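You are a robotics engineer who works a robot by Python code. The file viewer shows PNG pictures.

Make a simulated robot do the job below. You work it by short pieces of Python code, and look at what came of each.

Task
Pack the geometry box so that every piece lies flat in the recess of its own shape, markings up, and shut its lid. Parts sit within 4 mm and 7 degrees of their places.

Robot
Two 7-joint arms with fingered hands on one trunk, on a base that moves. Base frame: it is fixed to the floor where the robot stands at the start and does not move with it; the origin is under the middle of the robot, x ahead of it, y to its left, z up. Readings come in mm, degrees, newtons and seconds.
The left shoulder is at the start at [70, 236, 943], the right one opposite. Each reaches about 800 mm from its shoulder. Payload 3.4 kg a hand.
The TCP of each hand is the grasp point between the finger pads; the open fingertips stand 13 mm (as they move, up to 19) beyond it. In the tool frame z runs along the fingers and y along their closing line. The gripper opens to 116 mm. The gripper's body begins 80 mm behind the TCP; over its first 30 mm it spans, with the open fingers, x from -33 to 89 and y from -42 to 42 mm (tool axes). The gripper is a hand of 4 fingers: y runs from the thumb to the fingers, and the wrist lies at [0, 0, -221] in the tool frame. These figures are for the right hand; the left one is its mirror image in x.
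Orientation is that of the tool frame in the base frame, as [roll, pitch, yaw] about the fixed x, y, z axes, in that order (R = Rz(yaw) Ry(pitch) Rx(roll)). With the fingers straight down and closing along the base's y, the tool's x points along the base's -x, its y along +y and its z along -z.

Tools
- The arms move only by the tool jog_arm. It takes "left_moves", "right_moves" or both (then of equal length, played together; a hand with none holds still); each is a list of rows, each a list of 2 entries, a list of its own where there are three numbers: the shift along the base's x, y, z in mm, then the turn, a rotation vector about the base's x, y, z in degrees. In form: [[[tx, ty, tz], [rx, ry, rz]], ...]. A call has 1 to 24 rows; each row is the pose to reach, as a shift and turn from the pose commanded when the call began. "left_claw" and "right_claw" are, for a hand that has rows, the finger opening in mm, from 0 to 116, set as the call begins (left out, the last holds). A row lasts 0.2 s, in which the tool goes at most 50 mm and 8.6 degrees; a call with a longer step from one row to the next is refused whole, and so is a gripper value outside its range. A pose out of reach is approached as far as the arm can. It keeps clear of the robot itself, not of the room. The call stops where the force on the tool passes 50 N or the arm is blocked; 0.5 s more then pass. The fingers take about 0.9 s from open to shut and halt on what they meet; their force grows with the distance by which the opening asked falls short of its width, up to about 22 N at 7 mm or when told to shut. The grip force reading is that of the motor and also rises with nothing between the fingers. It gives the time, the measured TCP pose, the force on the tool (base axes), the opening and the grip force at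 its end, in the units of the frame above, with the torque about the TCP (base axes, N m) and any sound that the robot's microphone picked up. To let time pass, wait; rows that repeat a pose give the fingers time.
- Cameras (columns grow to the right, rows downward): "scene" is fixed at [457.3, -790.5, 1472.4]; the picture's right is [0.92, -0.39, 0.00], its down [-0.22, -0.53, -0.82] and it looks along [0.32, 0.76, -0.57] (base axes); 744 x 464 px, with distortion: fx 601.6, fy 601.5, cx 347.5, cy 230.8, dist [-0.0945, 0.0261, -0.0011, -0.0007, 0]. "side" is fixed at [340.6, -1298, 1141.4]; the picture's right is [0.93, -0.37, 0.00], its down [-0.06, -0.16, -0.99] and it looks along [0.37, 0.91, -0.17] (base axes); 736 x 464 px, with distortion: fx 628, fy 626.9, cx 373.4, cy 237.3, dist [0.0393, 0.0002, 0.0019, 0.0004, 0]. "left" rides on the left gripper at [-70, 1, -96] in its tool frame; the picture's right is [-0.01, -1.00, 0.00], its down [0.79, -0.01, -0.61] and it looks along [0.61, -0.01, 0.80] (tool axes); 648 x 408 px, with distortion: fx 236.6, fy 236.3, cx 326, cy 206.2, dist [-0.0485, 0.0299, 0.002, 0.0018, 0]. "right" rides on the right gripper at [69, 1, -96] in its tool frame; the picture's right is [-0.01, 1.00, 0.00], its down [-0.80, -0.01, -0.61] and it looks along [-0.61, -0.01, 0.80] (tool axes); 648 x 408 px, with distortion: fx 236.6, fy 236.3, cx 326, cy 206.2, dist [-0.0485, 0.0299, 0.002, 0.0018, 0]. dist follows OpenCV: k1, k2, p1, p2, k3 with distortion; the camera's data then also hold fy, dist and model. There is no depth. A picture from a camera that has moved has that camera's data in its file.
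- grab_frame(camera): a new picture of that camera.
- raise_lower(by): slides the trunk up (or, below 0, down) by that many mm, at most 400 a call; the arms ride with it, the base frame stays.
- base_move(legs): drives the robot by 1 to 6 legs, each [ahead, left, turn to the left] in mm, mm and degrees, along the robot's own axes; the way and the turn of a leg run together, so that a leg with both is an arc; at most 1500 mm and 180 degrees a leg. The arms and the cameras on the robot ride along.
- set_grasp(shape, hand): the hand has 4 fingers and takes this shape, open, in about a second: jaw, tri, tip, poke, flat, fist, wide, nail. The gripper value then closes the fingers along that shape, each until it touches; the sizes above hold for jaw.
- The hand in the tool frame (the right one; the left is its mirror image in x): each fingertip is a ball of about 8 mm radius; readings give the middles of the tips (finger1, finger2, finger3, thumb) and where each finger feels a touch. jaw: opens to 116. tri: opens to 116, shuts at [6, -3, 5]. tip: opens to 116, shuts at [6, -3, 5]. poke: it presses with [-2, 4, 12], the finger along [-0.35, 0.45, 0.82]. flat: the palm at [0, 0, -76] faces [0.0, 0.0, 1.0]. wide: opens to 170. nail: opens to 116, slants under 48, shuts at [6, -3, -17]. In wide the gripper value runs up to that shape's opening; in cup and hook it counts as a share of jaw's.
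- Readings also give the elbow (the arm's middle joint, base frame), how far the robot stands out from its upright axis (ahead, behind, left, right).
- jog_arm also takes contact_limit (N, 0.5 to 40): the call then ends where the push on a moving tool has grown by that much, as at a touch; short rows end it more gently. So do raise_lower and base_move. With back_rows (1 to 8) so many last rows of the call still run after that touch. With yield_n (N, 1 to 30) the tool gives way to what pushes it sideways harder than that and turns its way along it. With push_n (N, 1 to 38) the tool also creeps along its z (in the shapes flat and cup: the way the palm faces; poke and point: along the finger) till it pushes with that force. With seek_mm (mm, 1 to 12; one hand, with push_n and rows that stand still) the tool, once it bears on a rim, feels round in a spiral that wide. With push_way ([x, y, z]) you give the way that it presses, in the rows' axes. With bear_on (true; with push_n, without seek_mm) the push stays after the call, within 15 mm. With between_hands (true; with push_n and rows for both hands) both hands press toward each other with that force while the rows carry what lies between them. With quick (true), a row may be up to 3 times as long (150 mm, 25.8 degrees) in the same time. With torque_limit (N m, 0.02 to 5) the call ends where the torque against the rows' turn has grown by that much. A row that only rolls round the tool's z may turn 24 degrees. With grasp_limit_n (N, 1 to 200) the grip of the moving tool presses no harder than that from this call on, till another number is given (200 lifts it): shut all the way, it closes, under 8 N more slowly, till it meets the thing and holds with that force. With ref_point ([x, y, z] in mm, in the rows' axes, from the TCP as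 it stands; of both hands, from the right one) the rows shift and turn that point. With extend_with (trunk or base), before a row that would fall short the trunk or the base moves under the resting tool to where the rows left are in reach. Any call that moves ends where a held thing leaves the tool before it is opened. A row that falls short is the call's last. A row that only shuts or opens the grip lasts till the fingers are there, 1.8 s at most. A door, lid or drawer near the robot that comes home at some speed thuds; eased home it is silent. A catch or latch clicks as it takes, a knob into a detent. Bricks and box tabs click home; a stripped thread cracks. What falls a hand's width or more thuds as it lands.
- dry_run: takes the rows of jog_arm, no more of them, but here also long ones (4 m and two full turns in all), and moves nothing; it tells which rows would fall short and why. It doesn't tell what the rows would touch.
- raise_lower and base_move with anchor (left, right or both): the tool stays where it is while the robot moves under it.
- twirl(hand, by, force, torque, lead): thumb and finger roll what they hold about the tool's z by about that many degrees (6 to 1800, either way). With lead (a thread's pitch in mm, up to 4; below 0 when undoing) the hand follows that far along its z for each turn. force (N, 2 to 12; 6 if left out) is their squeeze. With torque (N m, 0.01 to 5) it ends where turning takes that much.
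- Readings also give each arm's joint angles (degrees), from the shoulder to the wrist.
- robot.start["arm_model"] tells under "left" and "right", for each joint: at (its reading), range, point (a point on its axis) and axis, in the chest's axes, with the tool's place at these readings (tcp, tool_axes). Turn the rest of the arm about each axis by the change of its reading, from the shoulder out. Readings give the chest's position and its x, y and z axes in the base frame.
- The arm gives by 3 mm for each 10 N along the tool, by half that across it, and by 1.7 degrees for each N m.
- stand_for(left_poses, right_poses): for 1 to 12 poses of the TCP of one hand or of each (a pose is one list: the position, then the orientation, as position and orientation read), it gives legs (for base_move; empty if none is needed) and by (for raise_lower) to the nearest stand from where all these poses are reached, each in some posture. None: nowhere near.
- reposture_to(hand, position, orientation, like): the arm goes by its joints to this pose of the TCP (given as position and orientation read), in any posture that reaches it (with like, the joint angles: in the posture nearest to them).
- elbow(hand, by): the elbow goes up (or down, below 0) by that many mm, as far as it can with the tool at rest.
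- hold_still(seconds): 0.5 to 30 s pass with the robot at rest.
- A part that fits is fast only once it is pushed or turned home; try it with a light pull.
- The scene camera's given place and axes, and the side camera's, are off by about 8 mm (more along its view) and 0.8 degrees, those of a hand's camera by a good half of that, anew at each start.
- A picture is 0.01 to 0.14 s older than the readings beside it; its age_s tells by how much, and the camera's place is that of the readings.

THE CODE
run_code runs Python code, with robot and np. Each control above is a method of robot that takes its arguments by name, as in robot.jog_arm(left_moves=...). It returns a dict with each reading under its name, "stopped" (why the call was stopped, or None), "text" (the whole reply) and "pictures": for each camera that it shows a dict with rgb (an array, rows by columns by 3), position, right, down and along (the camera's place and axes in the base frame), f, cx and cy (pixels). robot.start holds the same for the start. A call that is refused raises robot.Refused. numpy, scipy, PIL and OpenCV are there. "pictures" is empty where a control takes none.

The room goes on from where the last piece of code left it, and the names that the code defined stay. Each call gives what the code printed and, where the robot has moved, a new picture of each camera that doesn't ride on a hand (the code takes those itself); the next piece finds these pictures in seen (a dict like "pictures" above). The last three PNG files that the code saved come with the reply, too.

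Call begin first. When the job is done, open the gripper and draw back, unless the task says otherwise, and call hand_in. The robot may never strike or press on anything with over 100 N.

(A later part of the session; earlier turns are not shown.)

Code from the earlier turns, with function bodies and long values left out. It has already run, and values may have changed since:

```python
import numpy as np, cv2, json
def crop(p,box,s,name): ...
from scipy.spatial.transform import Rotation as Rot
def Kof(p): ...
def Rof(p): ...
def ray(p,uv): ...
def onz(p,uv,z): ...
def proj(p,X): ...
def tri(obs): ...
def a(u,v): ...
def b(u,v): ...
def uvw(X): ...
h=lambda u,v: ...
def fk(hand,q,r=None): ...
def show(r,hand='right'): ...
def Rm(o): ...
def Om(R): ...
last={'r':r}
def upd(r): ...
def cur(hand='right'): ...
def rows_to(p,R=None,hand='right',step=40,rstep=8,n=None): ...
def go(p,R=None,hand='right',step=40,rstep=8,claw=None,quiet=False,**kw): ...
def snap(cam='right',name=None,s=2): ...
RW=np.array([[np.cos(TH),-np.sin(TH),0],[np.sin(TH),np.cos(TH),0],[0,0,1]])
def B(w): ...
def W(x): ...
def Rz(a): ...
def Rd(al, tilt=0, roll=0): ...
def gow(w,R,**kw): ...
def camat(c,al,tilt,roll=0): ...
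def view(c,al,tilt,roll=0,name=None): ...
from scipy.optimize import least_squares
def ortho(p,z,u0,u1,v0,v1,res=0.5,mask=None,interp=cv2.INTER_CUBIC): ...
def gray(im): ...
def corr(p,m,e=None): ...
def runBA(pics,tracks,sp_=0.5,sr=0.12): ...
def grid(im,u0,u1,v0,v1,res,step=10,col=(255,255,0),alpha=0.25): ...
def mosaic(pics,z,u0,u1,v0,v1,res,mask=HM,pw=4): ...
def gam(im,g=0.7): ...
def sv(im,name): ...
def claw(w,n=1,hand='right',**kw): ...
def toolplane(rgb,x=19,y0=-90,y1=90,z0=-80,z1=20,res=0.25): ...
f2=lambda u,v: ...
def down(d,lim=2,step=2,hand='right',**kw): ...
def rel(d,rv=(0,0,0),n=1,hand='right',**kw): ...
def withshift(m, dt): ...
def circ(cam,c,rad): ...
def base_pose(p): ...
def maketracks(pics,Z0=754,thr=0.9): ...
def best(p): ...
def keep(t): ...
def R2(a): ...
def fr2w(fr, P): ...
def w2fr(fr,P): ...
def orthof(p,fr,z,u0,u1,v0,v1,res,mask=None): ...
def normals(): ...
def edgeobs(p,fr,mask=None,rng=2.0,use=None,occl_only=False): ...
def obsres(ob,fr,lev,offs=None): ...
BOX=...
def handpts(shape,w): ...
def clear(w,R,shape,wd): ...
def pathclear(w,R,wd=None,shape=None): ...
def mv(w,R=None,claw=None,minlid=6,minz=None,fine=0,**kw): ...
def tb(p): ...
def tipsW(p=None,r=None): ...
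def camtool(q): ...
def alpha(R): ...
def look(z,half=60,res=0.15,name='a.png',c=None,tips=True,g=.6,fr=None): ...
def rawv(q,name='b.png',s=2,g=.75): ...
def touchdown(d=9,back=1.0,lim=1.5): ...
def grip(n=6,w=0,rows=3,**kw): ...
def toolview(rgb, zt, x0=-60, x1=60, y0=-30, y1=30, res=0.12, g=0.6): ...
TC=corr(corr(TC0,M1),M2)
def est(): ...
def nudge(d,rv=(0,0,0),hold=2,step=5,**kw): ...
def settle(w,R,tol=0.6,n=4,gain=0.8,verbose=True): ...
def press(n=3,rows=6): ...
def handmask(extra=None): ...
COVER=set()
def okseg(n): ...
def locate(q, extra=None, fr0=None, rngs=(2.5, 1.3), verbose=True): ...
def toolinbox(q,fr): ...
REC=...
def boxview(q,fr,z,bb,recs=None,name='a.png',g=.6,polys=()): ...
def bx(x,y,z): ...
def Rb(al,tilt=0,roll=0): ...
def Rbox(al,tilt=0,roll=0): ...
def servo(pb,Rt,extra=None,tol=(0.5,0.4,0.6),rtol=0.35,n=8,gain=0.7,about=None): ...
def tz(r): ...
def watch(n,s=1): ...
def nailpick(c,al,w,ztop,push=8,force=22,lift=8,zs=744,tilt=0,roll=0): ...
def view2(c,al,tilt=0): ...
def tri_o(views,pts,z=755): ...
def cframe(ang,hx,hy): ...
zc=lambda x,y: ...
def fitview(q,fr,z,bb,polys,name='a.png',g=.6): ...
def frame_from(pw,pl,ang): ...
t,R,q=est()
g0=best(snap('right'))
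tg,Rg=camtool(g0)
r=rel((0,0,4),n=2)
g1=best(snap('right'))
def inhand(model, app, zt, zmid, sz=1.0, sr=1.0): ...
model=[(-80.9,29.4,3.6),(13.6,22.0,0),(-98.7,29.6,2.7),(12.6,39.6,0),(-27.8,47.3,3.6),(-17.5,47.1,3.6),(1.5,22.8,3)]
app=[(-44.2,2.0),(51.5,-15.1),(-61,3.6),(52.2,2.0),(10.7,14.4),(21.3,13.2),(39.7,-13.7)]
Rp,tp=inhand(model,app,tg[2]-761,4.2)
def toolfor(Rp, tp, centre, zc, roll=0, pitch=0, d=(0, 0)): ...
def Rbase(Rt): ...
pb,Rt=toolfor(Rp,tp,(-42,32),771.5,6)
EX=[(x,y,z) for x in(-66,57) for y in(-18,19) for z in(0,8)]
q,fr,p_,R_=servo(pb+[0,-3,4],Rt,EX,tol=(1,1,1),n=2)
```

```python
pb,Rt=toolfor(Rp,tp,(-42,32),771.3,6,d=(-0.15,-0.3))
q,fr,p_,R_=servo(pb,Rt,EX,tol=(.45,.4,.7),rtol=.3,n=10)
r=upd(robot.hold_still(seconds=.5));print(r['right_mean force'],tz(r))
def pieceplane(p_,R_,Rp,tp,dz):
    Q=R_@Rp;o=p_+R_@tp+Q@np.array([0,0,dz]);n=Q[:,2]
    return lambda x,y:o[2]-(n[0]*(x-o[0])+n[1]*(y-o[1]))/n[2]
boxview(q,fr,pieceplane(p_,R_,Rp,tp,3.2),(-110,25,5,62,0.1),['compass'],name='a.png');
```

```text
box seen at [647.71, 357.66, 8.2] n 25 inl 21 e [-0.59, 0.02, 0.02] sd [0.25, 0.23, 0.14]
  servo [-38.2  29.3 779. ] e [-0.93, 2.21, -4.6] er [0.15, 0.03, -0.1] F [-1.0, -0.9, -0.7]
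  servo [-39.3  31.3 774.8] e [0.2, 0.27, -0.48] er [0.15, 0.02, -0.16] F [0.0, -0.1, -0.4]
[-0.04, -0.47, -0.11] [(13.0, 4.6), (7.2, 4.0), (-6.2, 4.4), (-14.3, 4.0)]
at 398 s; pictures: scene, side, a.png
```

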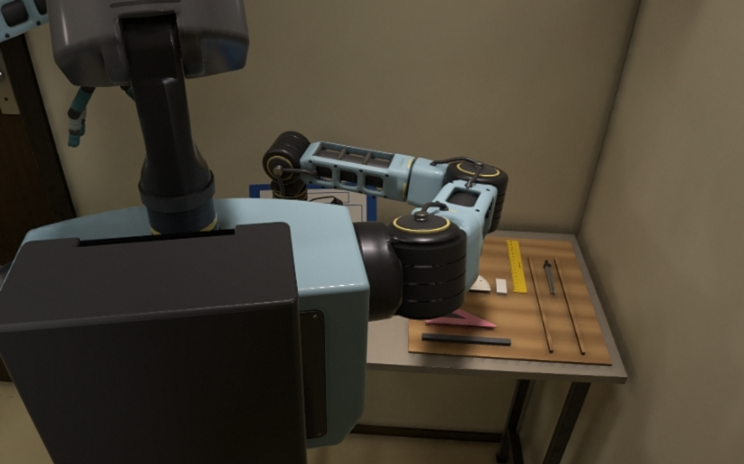

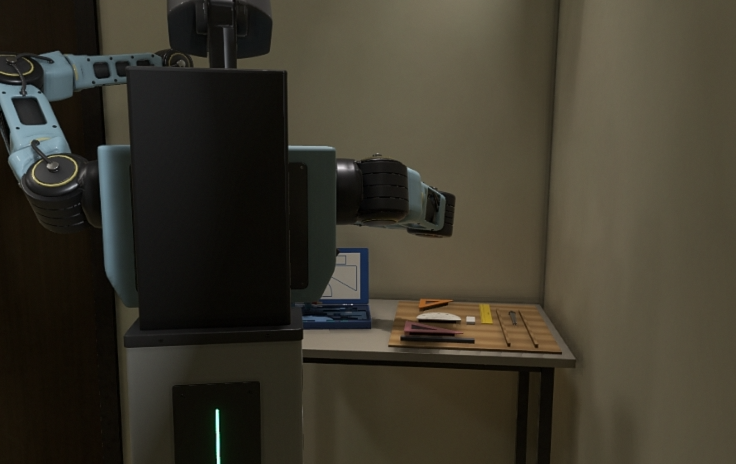

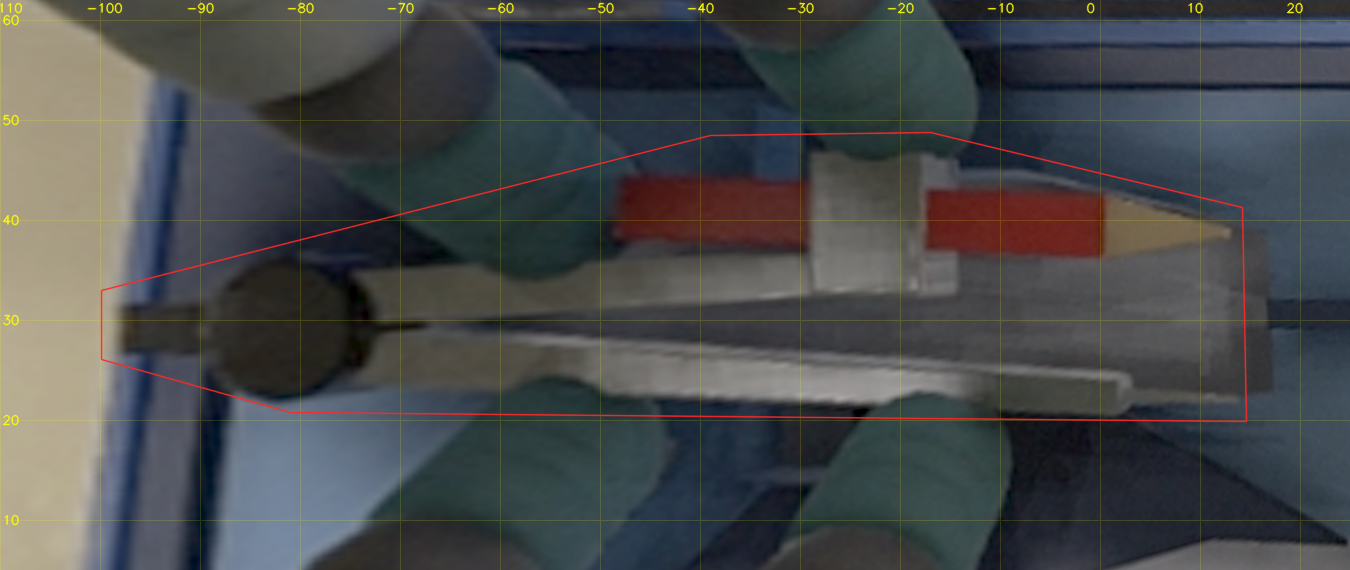

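```python
q,fr,p_,R_=servo(pb+[0,0.35,0],Rt+0,EX,tol=(.45,.3,.8),rtol=.3,n=8)
boxview(q,fr,pieceplane(p_,R_,Rp,tp,3.2),(-110,25,5,62,0.1),['compass'],name='b.png')
r=claw(30,3);print(r['right_gripper_width'],r['right_ft_force'],r.get('right_touch'))
nudge(Rz(BOX[2])@np.array([0,-8,22]),step=8)
t,R,q=est();q,fr=locate(q)
boxview(q,fr,752.5,(-110,25,5,62,0.1),['compass'],name='a.png');rawv(q,'c.png')
```

```text
box seen at [648.22, 357.68, 8.09] n 25 inl 21 e [-0.73, 0.02, 0.01] sd [0.25, 0.22, 0.14]
  servo [-39.4  31.1 774.7] e [0.25, 0.75, -0.37] er [0.14, 0.02, -0.19] F [-0.1, -1.0, -0.3]
  servo [-39.3  31.1 774.8] e [0.18, 0.74, -0.42] er [0.14, 0.02, -0.17] F [0.2, -0.4, 0.0]
  servo [-38.5  32.1 774.1] e [-0.68, -0.18, 0.25] er [-0.35, 0.05, 0.32] F [-0.8, -0.1, -0.2]
  servo [-39.6  32.1 774.3] e [0.43, -0.21, 0.08] er [-0.15, 0.05, -0.16] F [0.7, 0.2, 0.5]
30.7 [-0.3, 0.3, -0.1] None
  box seen at [647.05, 357.26, 8.18] n 42 inl 40 e [0.33, -0.0, 0.01] sd [0.23, 0.23, 0.06]
at 403 s; pictures: scene, side, b.png, a.png, c.png
```

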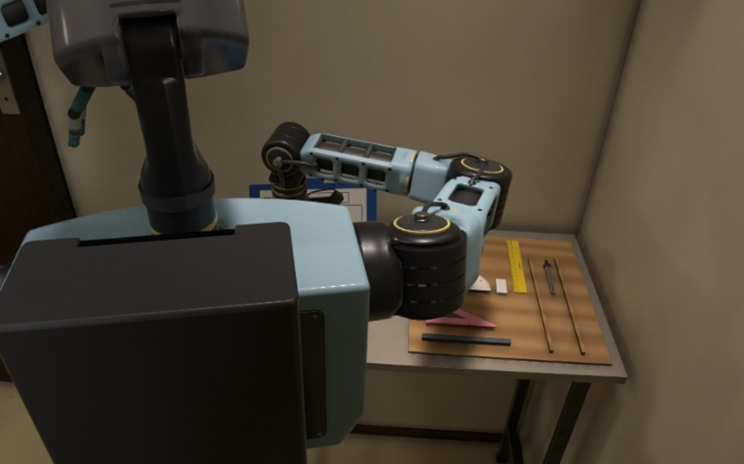

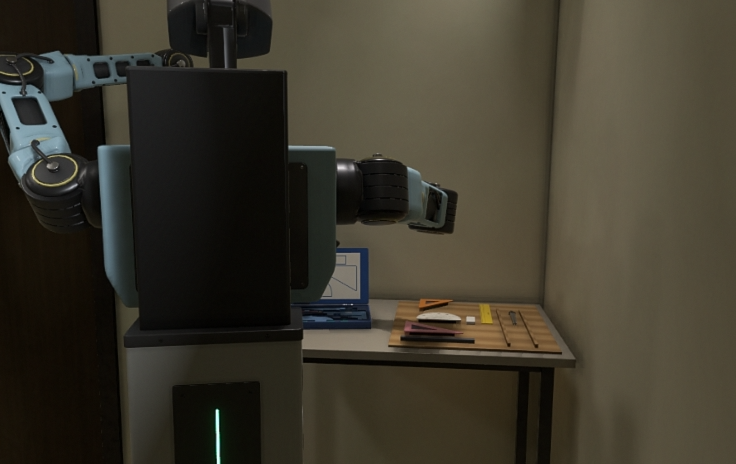

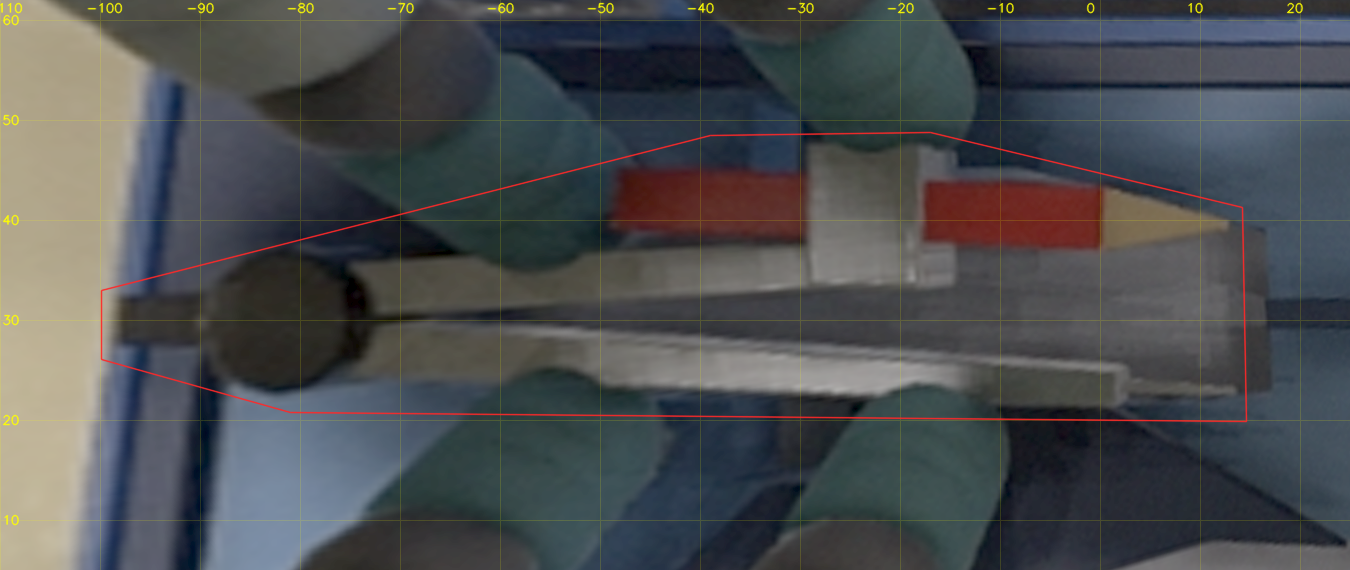

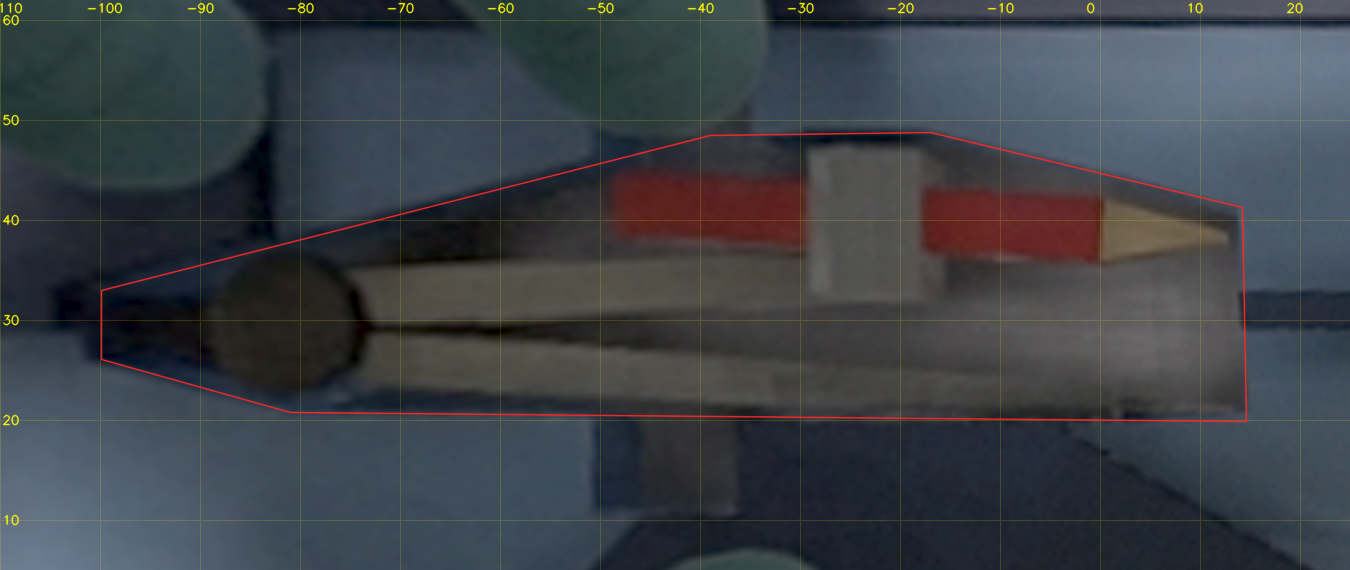

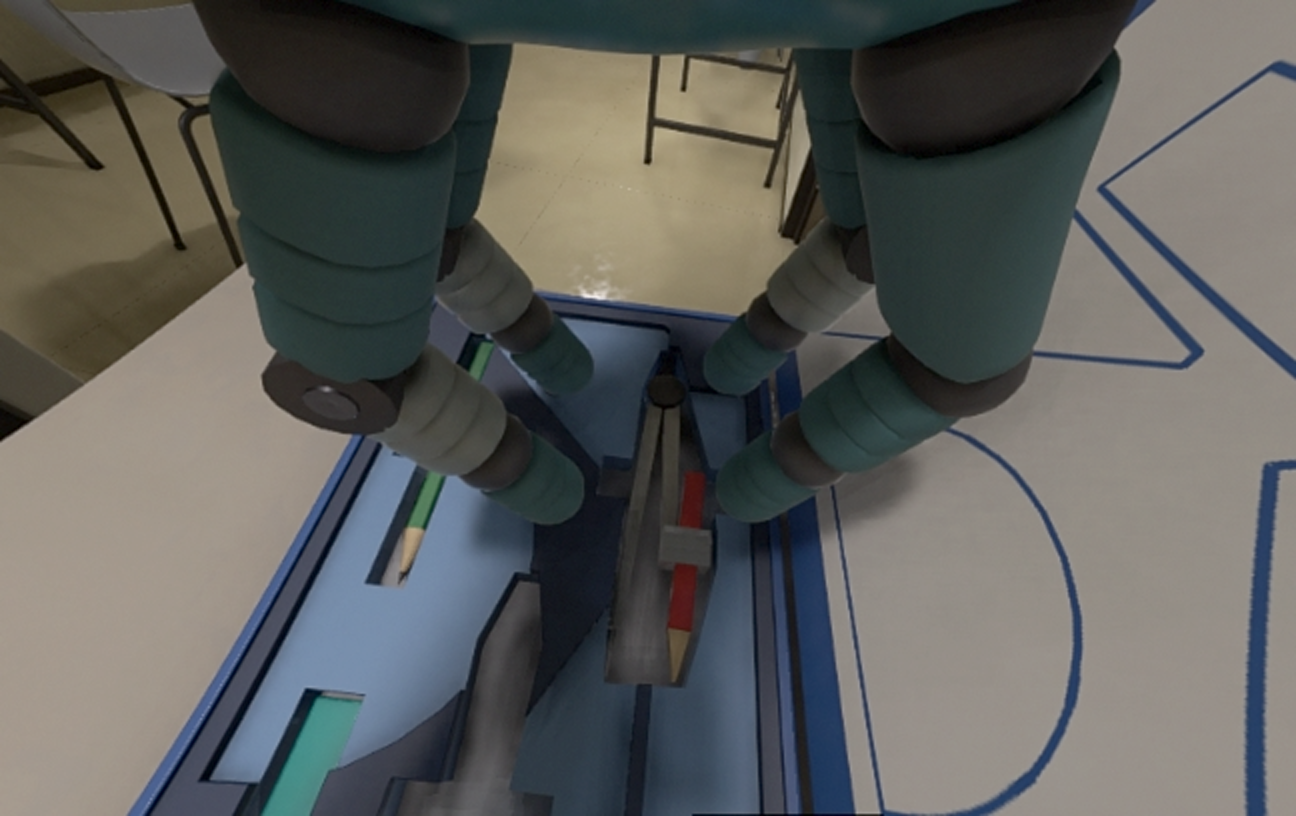

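```python
mv(bx(-20,-30,820),Rb(90))
mv((900,340,830),Rd(20))
upd(robot.set_grasp(shape='nail',hand='right'))
claw(11,3)
mv((1060,399,800),Rd(-2.4),step=25)
mv((1083,399,765),Rd(-2.4),step=10)
t,R,q=settle((1083.3,399,755),Rd(-2.4),n=2,tol=0.8)
q=look(753.3,half=62);rawv(q)
```

```text
at [630.4 326.  820.4] err [-1.8  0.9  0.4] rot [0.2 0.2 0. ] clr [ 20. 122. 780.] elb u 928 q7 77 F [-0.2, 0.5, 0.2] w 30.7
at [900.7 342.2 828.3] err [ 0.7  2.2 -1.7] rot [-0.3  0.1  0.1] clr [ 75. 150. 807.] elb u 1078 q7 112 F [-0.7, -0.3, -0.1] w 30.7
at [1062.3  397.   802.7] err [ 2.3 -2.   2.7] rot [ 0.   0.1 -0.4] clr [152.  33. 810.] elb u 1083 q7 102 F [0.3, 0.5, 0.2] w 11.8
at [1083.1  398.2  766.7] err [ 0.1 -0.8  1.7] rot [0.1 0.2 0.2] clr [246.  10. 775.] elb u 1079 q7 97 F [-0.9, -0.3, -0.8] w 11.8
  settle [1083.2  398.8  765.7] e [  0.1   0.2 -10.7] er [-0.1 -0.2 -0.2]
  settle [1082.4  398.1  756.3] e [ 0.9  0.9 -1.3] er [-0.1 -0.1 -0.2]
  settle [1083.3  400.2  755.5] e [ 0.  -1.2 -0.5] er [-0.   0.3  0.3]
tool by camera [1083.3  400.2  755.5] alpha -2.66
at 416 s; pictures: scene, side, a.png, b.png
```

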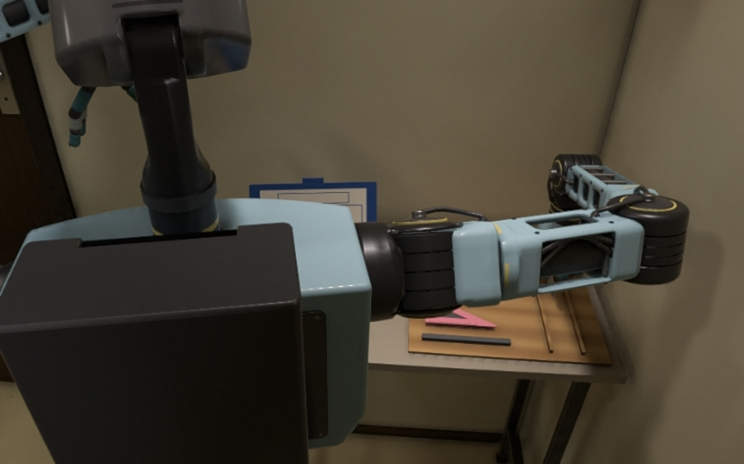

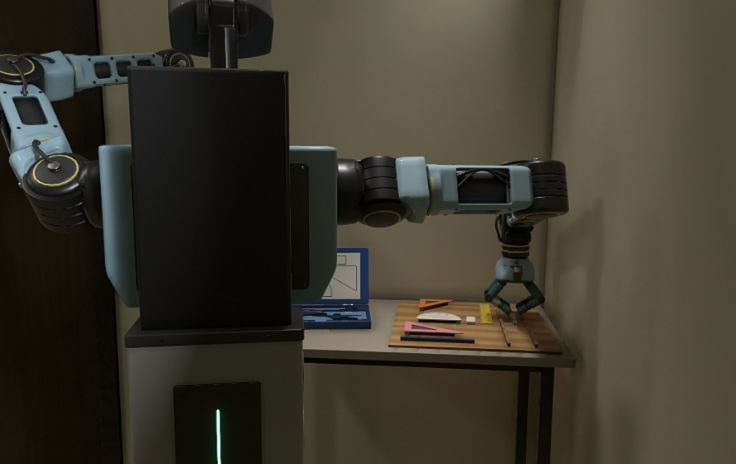

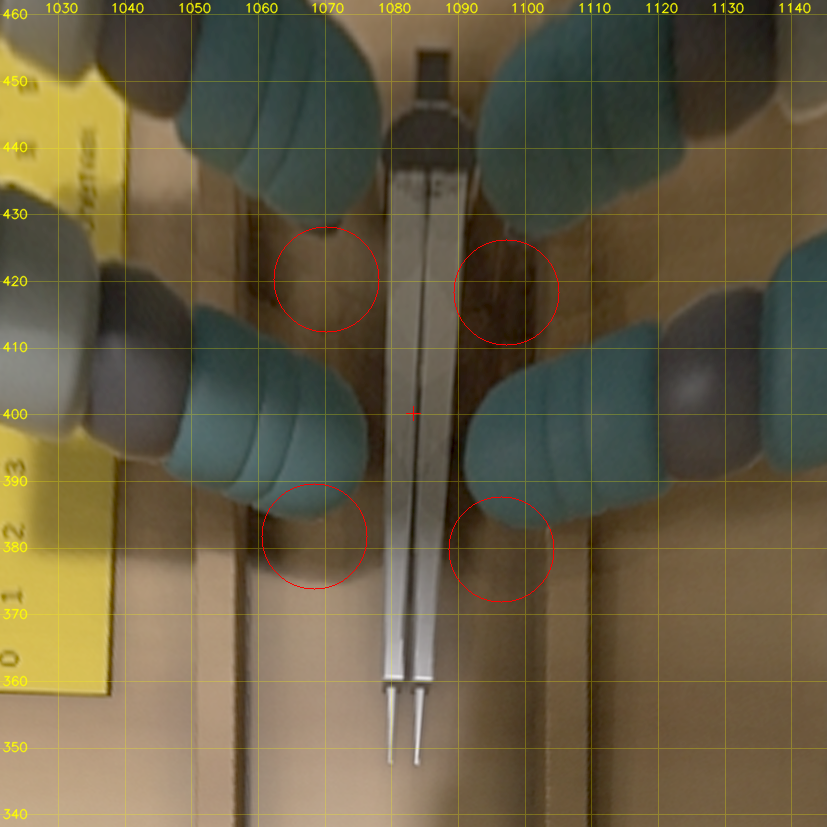

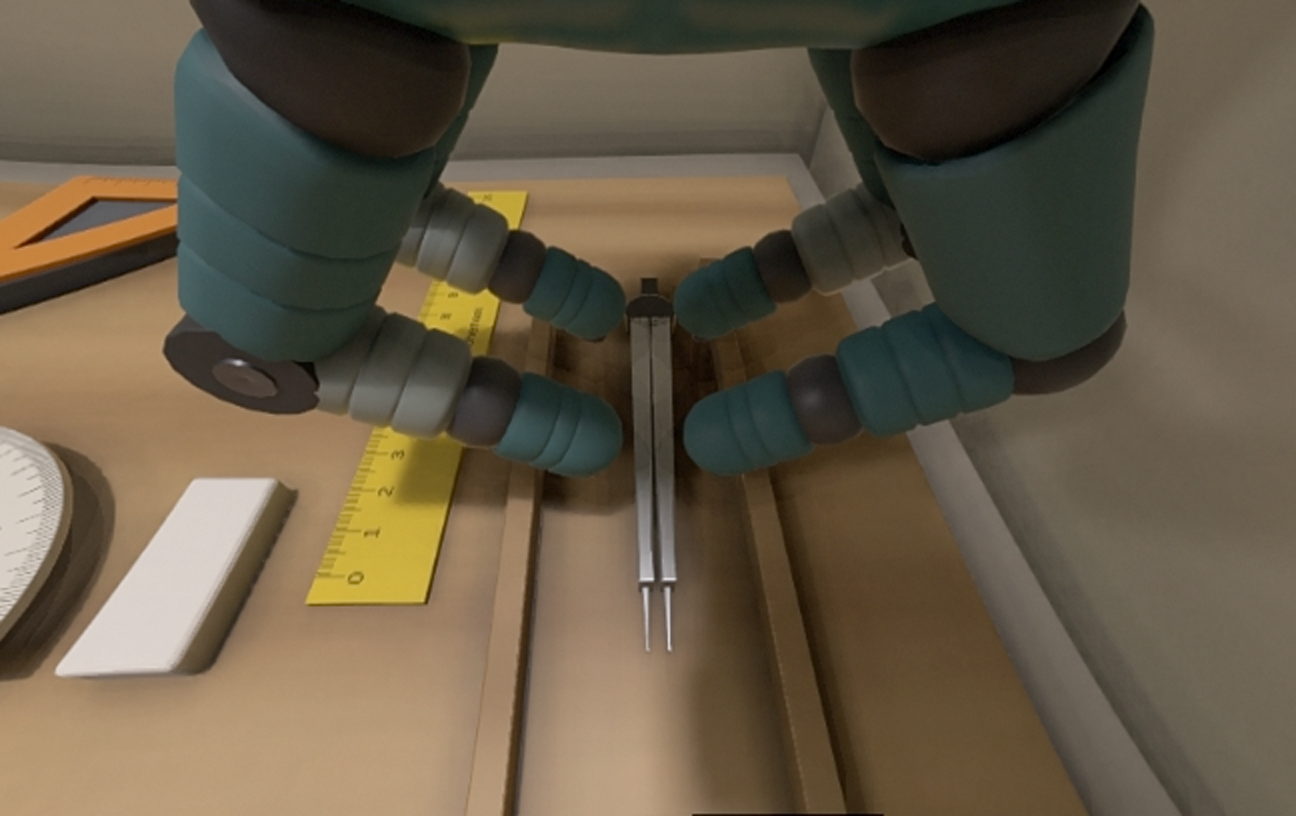

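```python
import inspect
print(COVER); print({k:np.round(v,1).tolist() if len(v)<9 else len(v) for k,v in REC.items()})
q=look(753,half=65,res=0.16); rawv(q)
```

```text
set()
{'pencil': [[-94.9, -46.4], [-0.9, -46.4], [-0.9, -35.7], [-94.9, -35.7]], 'lead': [[23.8, -49.0], [100.0, -49.0], [100.0, -34.8], [23.8, -34.8]], 'eraser': [[51.5, 27.3], [91.6, 27.3], [91.6, 48.5], [51.5, 48.5]], 'divider': [[-9.3, -7.6], [8.5, -12.6], [100.6, -7.6], [100.6, 0.0], [8.5, 4.6], [-9.3, -0.6]], 'compass': [[-99.9, 26.1], [-81.0, 20.8], [14.6, 19.9], [14.2, 41.3], [-17.0, 48.8], [-39.0, 48.5], [-99.9, 33.0]], 'ruler': [[-81.5, 32.6], [80.5, 32.6], [80.5, 59.6], [-81.5, 59.6]], 'orange': [[-111.5, 29.7], [-111.5, -52.5], [-107.5, -53.6], [-28.3, 25.7], [-29.4, 29.7]], 'pink': [[110.7, 29.7], [-12.0, 29.7], [-12.7, 25.2], [107.0, -43.5], [110.7, -41.5]], 'prot': 27}
tool by camera [1083.3  400.2  755.5] alpha -2.66
at 416 s; pictures: a.png, b.png
```

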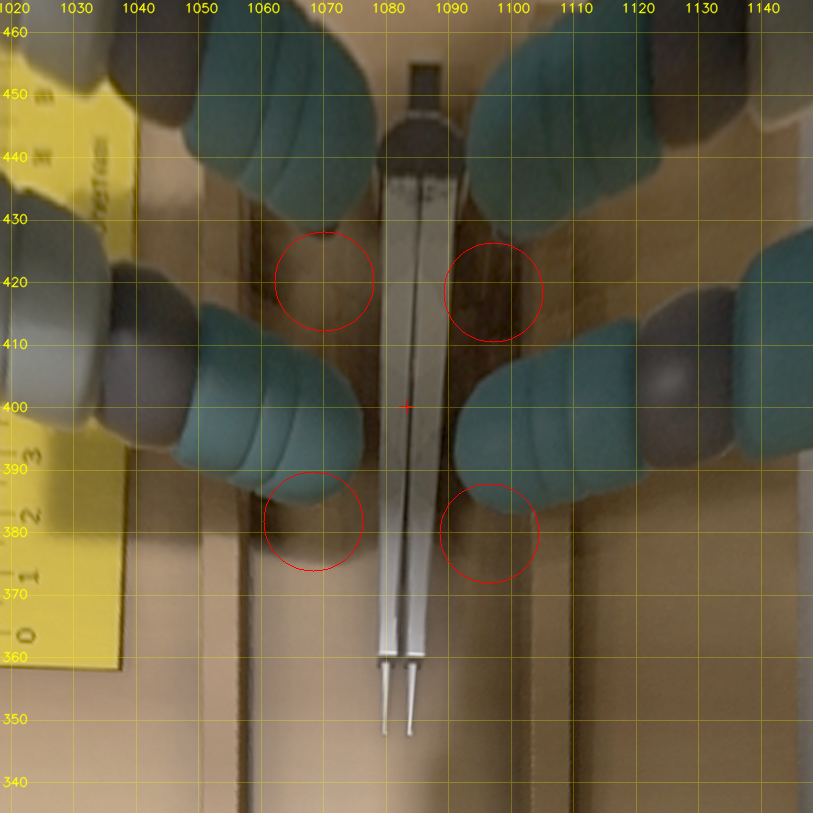

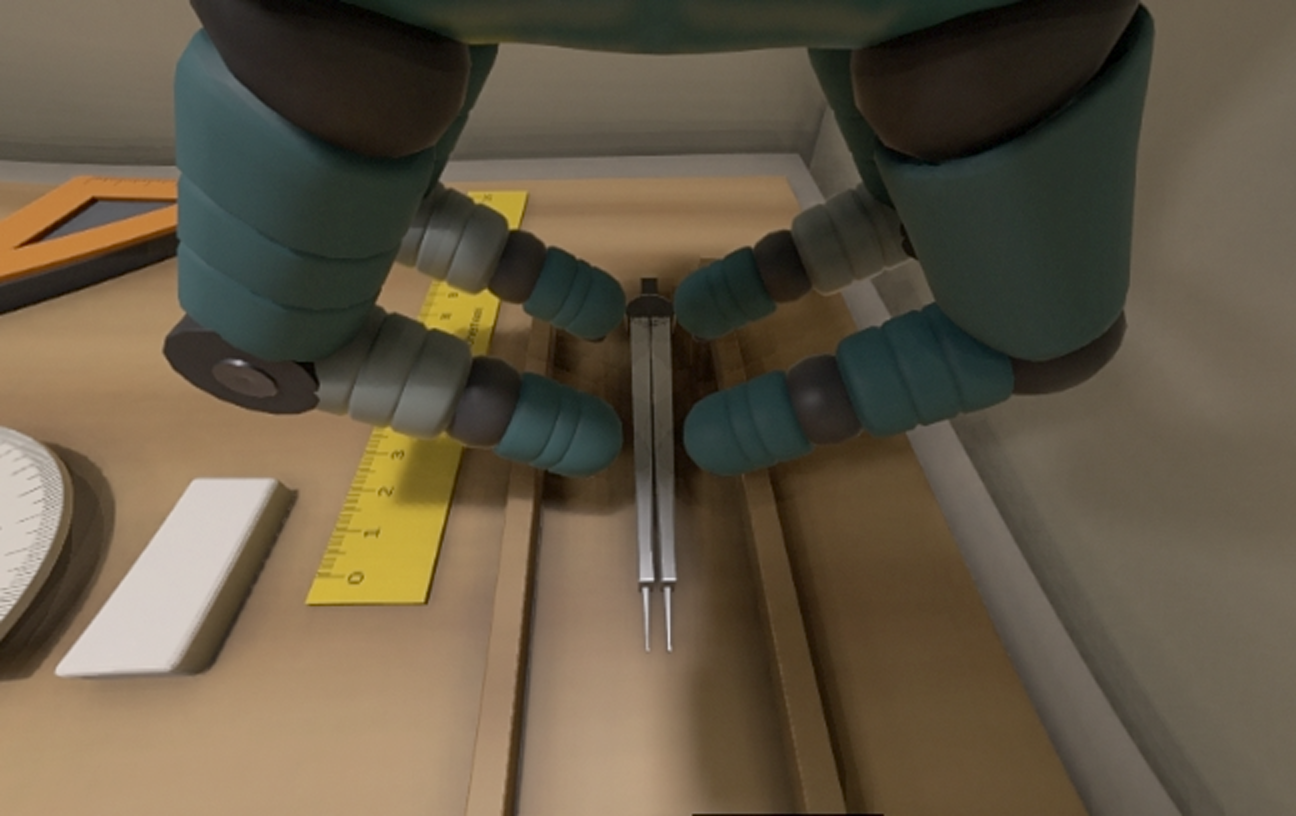

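```python
r=down(12,2.5,1.5)
t,R,q=est();print(t,alpha(R))
r=rel((1080.6-t[0],0,0),n=3,contact_limit=3)
q=look(753,half=65,res=0.16); rawv(q)
print(last['r']['right_touch'],last['r']['right_fingertips'])
```

```text
down: None [1084.4  400.5  742.4] F [0.0, 0.5, 1.2] T [0.04, 0.0, 0.03] w 11.8
[1083.8  400.4  743. ] -2.7357486231493957
rel: None [1081.2  399.9  743.4] F [-0.8, -0.3, -0.6] w 11.8 g 0.1 
tool by camera [1081.3  400.4  743.9] alpha -2.67
Traceback (most recent call last):
  File "code76", line 5, in <module>
    print(last['r']['right_touch'],last['r']['right_fingertips'])
          ~~~~~~~~~^^^^^^^^^^^^^^^
KeyError: 'right_touch'
at 419 s; pictures: scene, side, a.png, b.png
```

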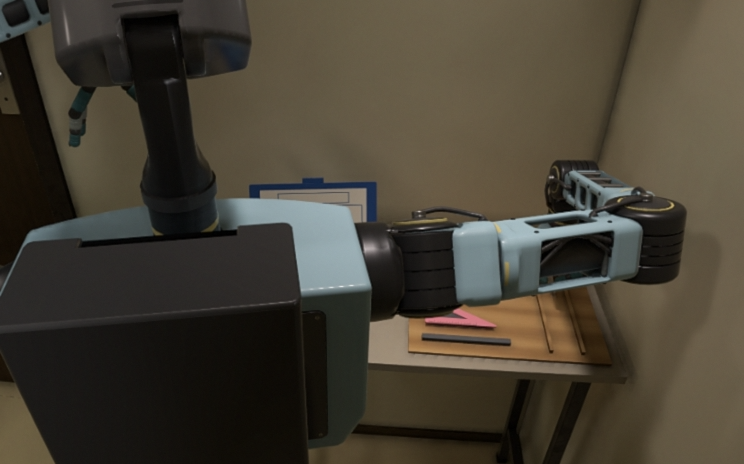

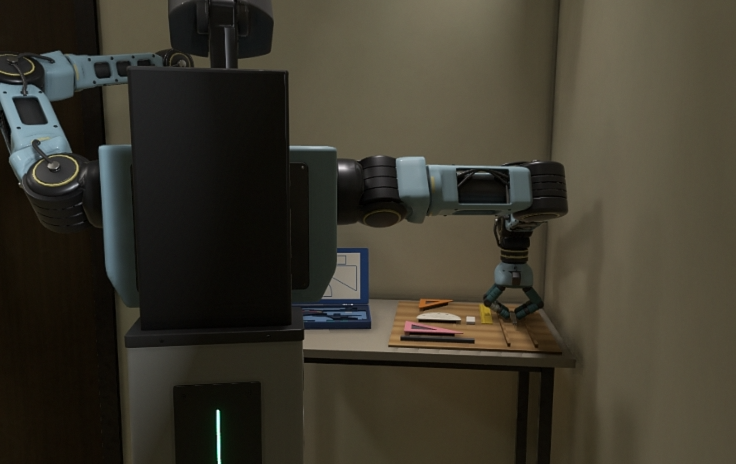

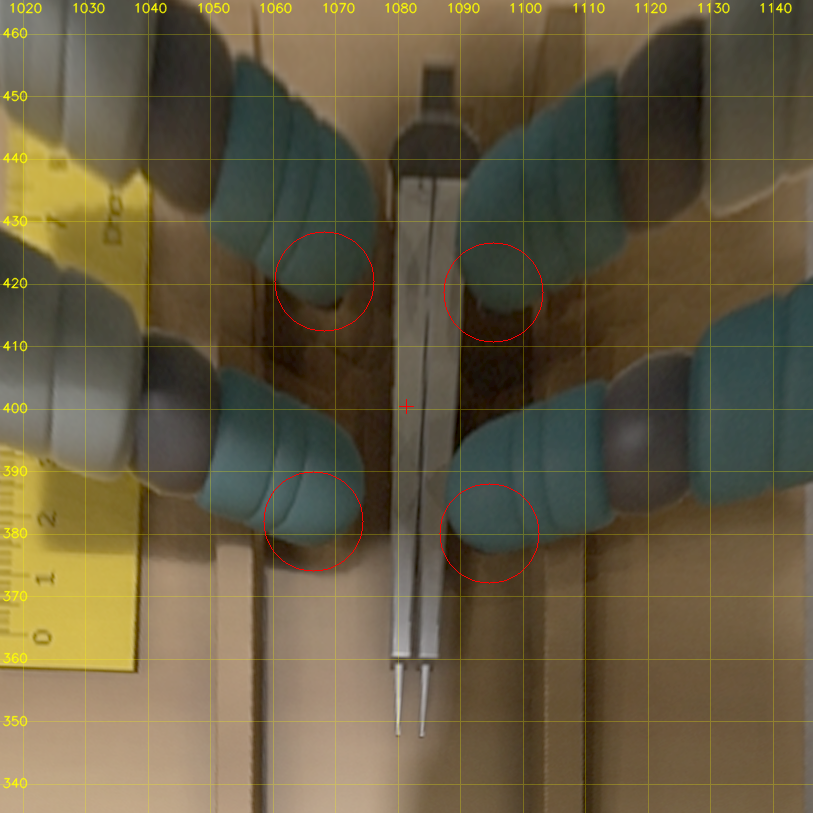

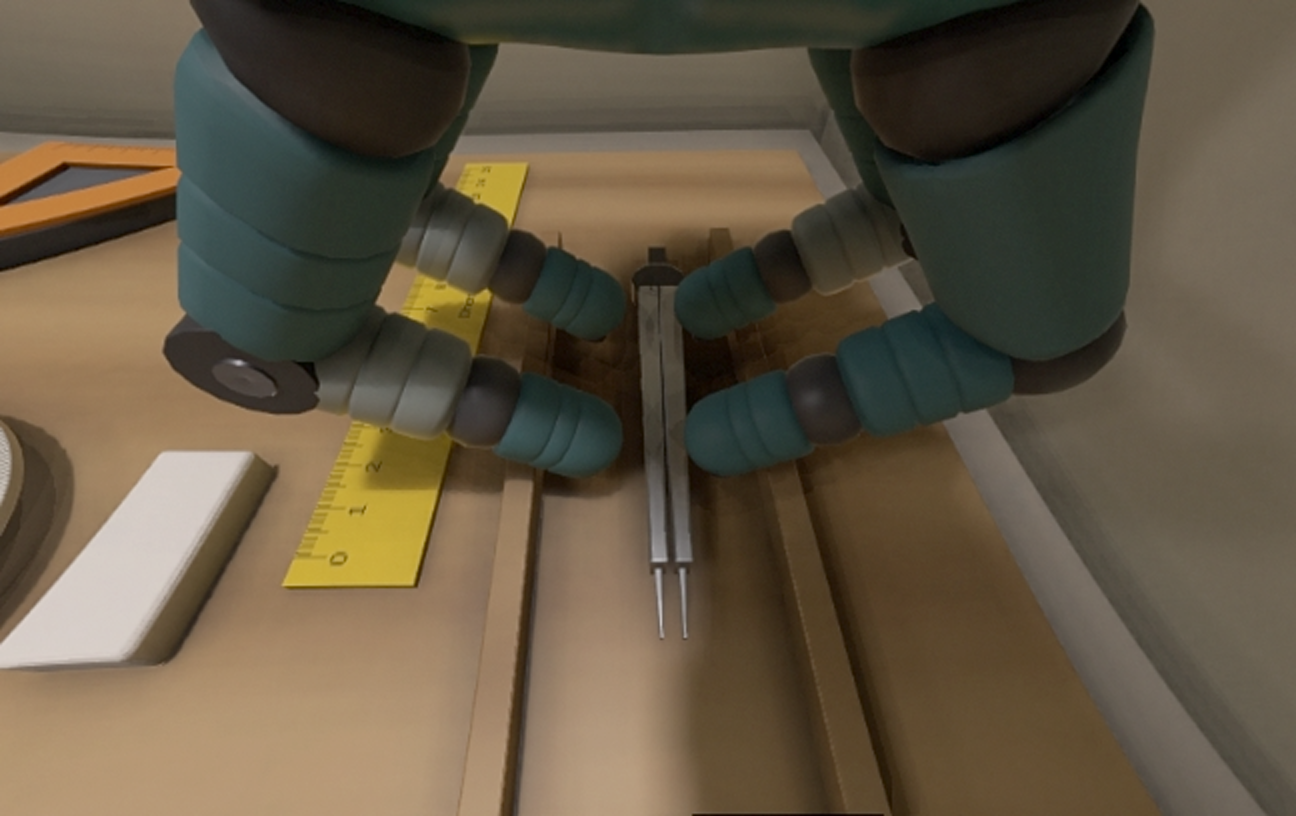

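```python
r=down(5.8,3,0.8)
q=look(753,half=65,res=0.16); 
print(last['r'].get('right_touch'),last['r']['right_fingertips'])
```

```text
down: None [1079.9  400.6  739.2] F [0.1, -0.6, 3.1] T [-0.04, 0.04, 0.0] w 11.6
tool by camera [1080.1  400.4  739.6] alpha -2.80
[[19.0, 21.9, -14.5], None, [-18.8, -20.3, -13.9], None] [[18.1, 12.2, -18.5], [-19.4, 13.9, -18.0], [-18.7, -13.2, -16.7], [19.7, -14.3, -17.9]]
at 420 s; pictures: scene, side, a.png
```

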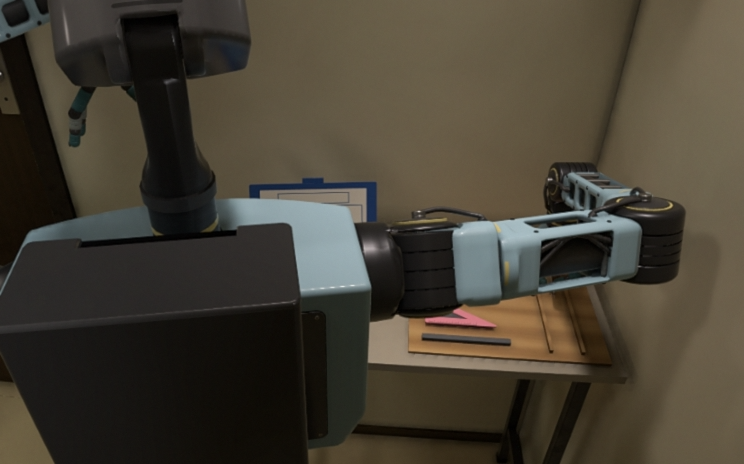

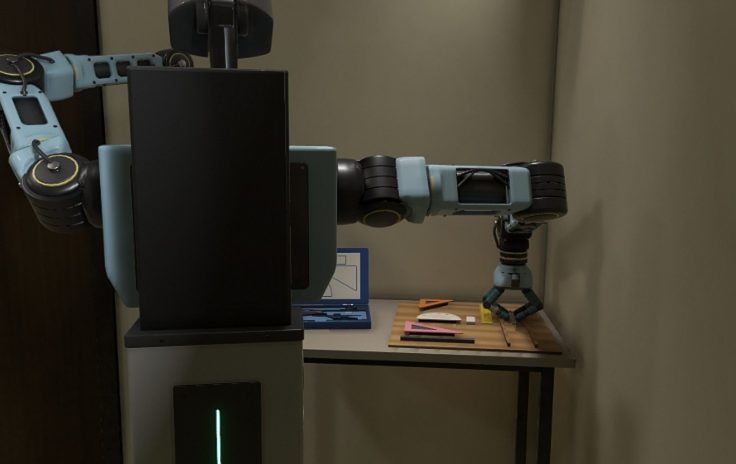

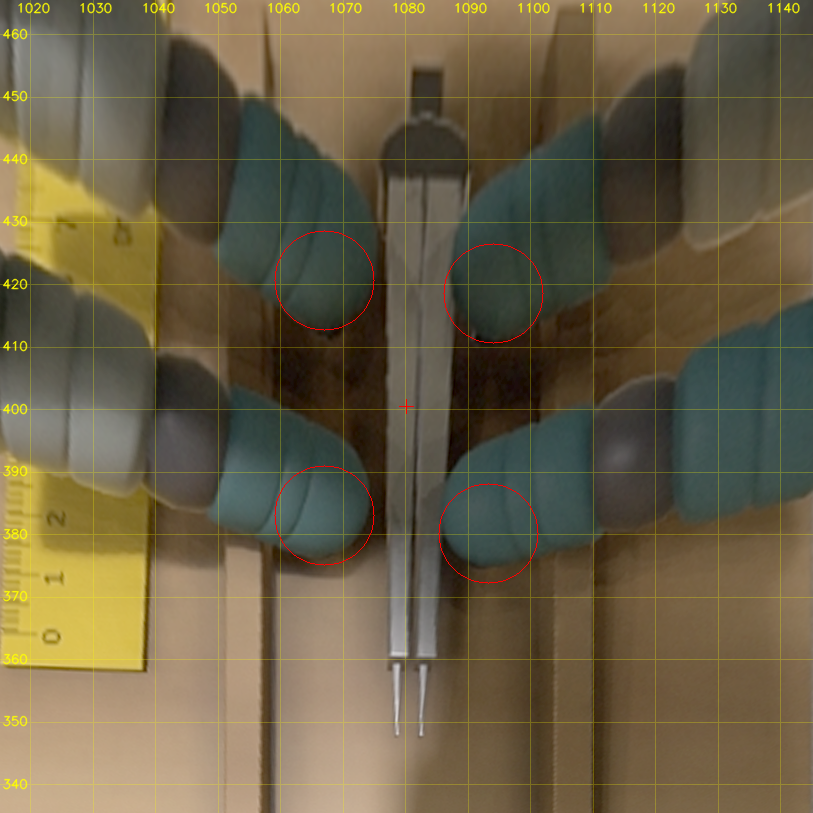

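```python
r=nudge((0,0,1.5))
t,R,q=settle((1079.4,400.4,740.3),Rd(0),tol=0.45,n=3)
print(last['r'].get('right_touch'))
r=down(2.5,3,0.8);print(r.get('right_touch'))
r=press(8,8)
q=look(753,half=65,res=0.16); 
```

```text
settle [1080.1  399.5  739.8] e [-0.7  0.9  0.5] er [0.1 0.3 2.7]
  settle [1080.3  400.5  740.8] e [-0.9 -0.1 -0.5] er [0.2 0.2 0.7]
  settle [1079.3  400.5  740.7] e [ 0.1 -0.1 -0.4] er [-0.3  0.2 -0.2]
None
down: stopped in row 4 (right hand): the force on the tool changed by as much as was asked; the commanded pose now lies on the row's line, as far along as the tool got [1078.6  400.2  739.5] F [1.7, -0.1, 0.9] T [0.01, 0.05, 0.0] w 11.4
[[18.9, 22.2, -14.3], [-18.3, 22.3, -14.6], None, None]
press None [1079.1  400.1  739.3] [3.2, -0.9, 9.7] [1.81, -0.61, 6.58] 
 touch [[19.1, 22.9, -14.0], [-19.3, 23.2, -13.9], None, [18.9, -23.3, -15.3]] 
 tips [[19.5, 12.3, -17.1], [-19.0, 13.0, -17.6], [-18.6, -13.8, -18.3], [18.9, -12.5, -16.7]]
tool by camera [1079.2  400.3  739.3] alpha 0.06
at 427 s; pictures: scene, side, a.png
```

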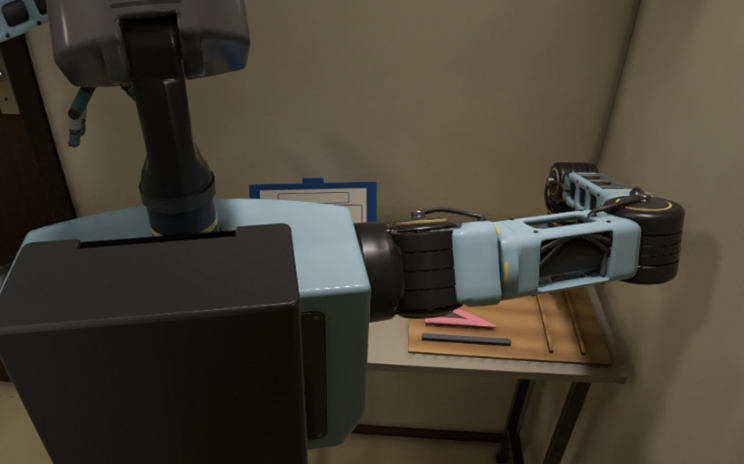

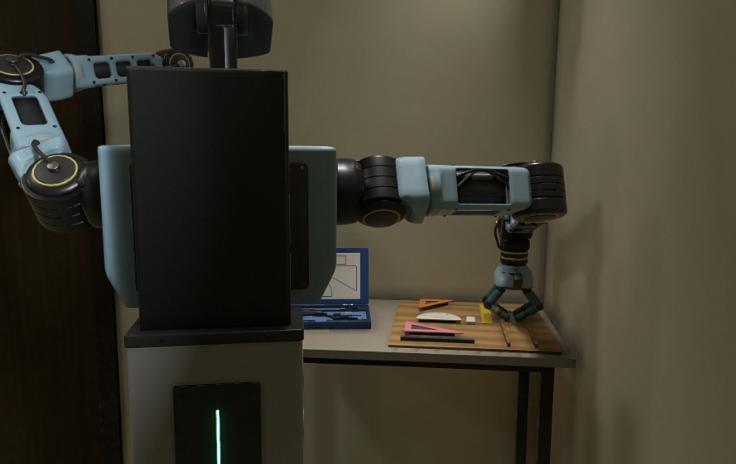

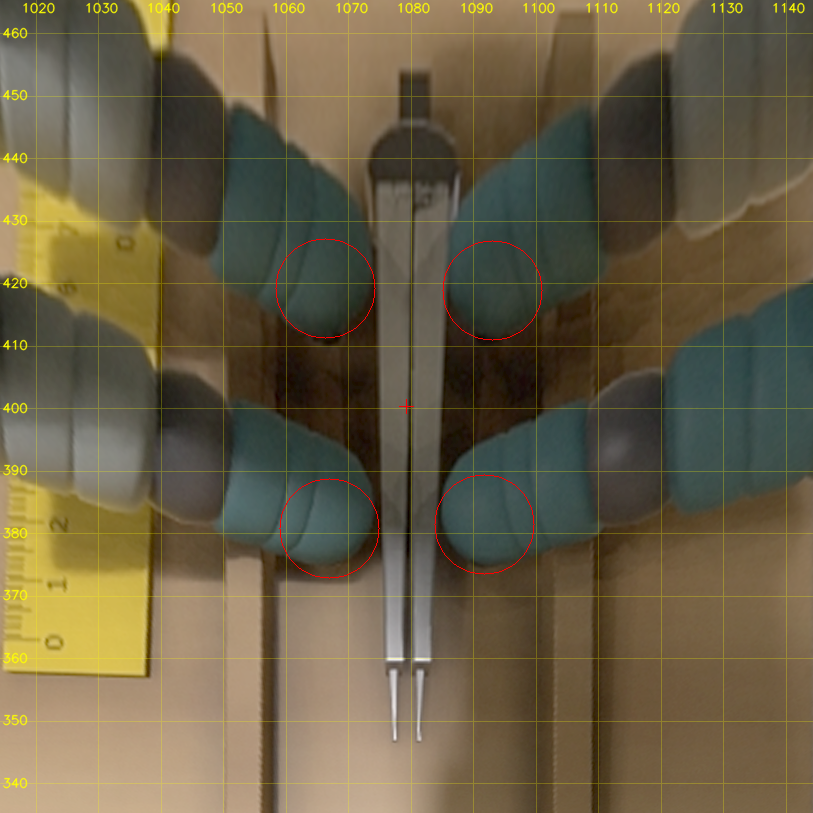

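```python
r=grip(22,0,5,push_n=8)
watch(1)
g0=best(snap('right'));tg,Rg=camtool(g0);print('tool',tg,alpha(Rg))
r=rel((0,0,15),n=3)
watch(1)
g1=best(snap('right'))
a=toolview(g0['rgb'],tg[2]-753.3,-65,65,-20,20);b=toolview(g1['rgb'],tg[2]-753.3,-65,65,-20,20)
sv(np.vstack([a,b]),'a.png');rawv(g1)
```

```text
grip None w 5.2 g 5.0 F [0.6, -1.9, 7.0] [1079.4  400.2  738.1] 
 tips [[19.0, 9.8, -19.4], [-18.3, 10.1, -19.1], [-20.1, -11.8, -17.8], [18.6, -9.9, -18.2]] 
 touch [[19.6, 6.8, -15.4], [-19.1, 6.2, -15.3], [-19.3, -5.8, -15.3], [18.7, -4.5, -14.4]]
  t 428.8 w 5.2 g 4.5 Fz 6.87 z 738.0 [(8.6, -15.8), (6.9, -15.2), (-5.8, -15.3), (-4.5, -16.3)]
tool [1079.3  401.1  738. ] 0.0991000704807341
rel: None [1078.5  401.4  749.4] F [-0.4, 0.3, 0.0] w 1.7 g 10.3 [[13.7, 5.2, -9.9], [-22.0, 5.0, -9.3], [-22.7, -5.2, -9.6], [14.3, -3.8, -10.0]]
  t 430.9 w 1.7 g 18.5 Fz 0.03 z 749.4 [(5.3, -10.4), (5.0, -9.6), (-5.6, -10.2), (-3.9, -9.8)]
at 431 s; pictures: scene, side, a.png, b.png
```

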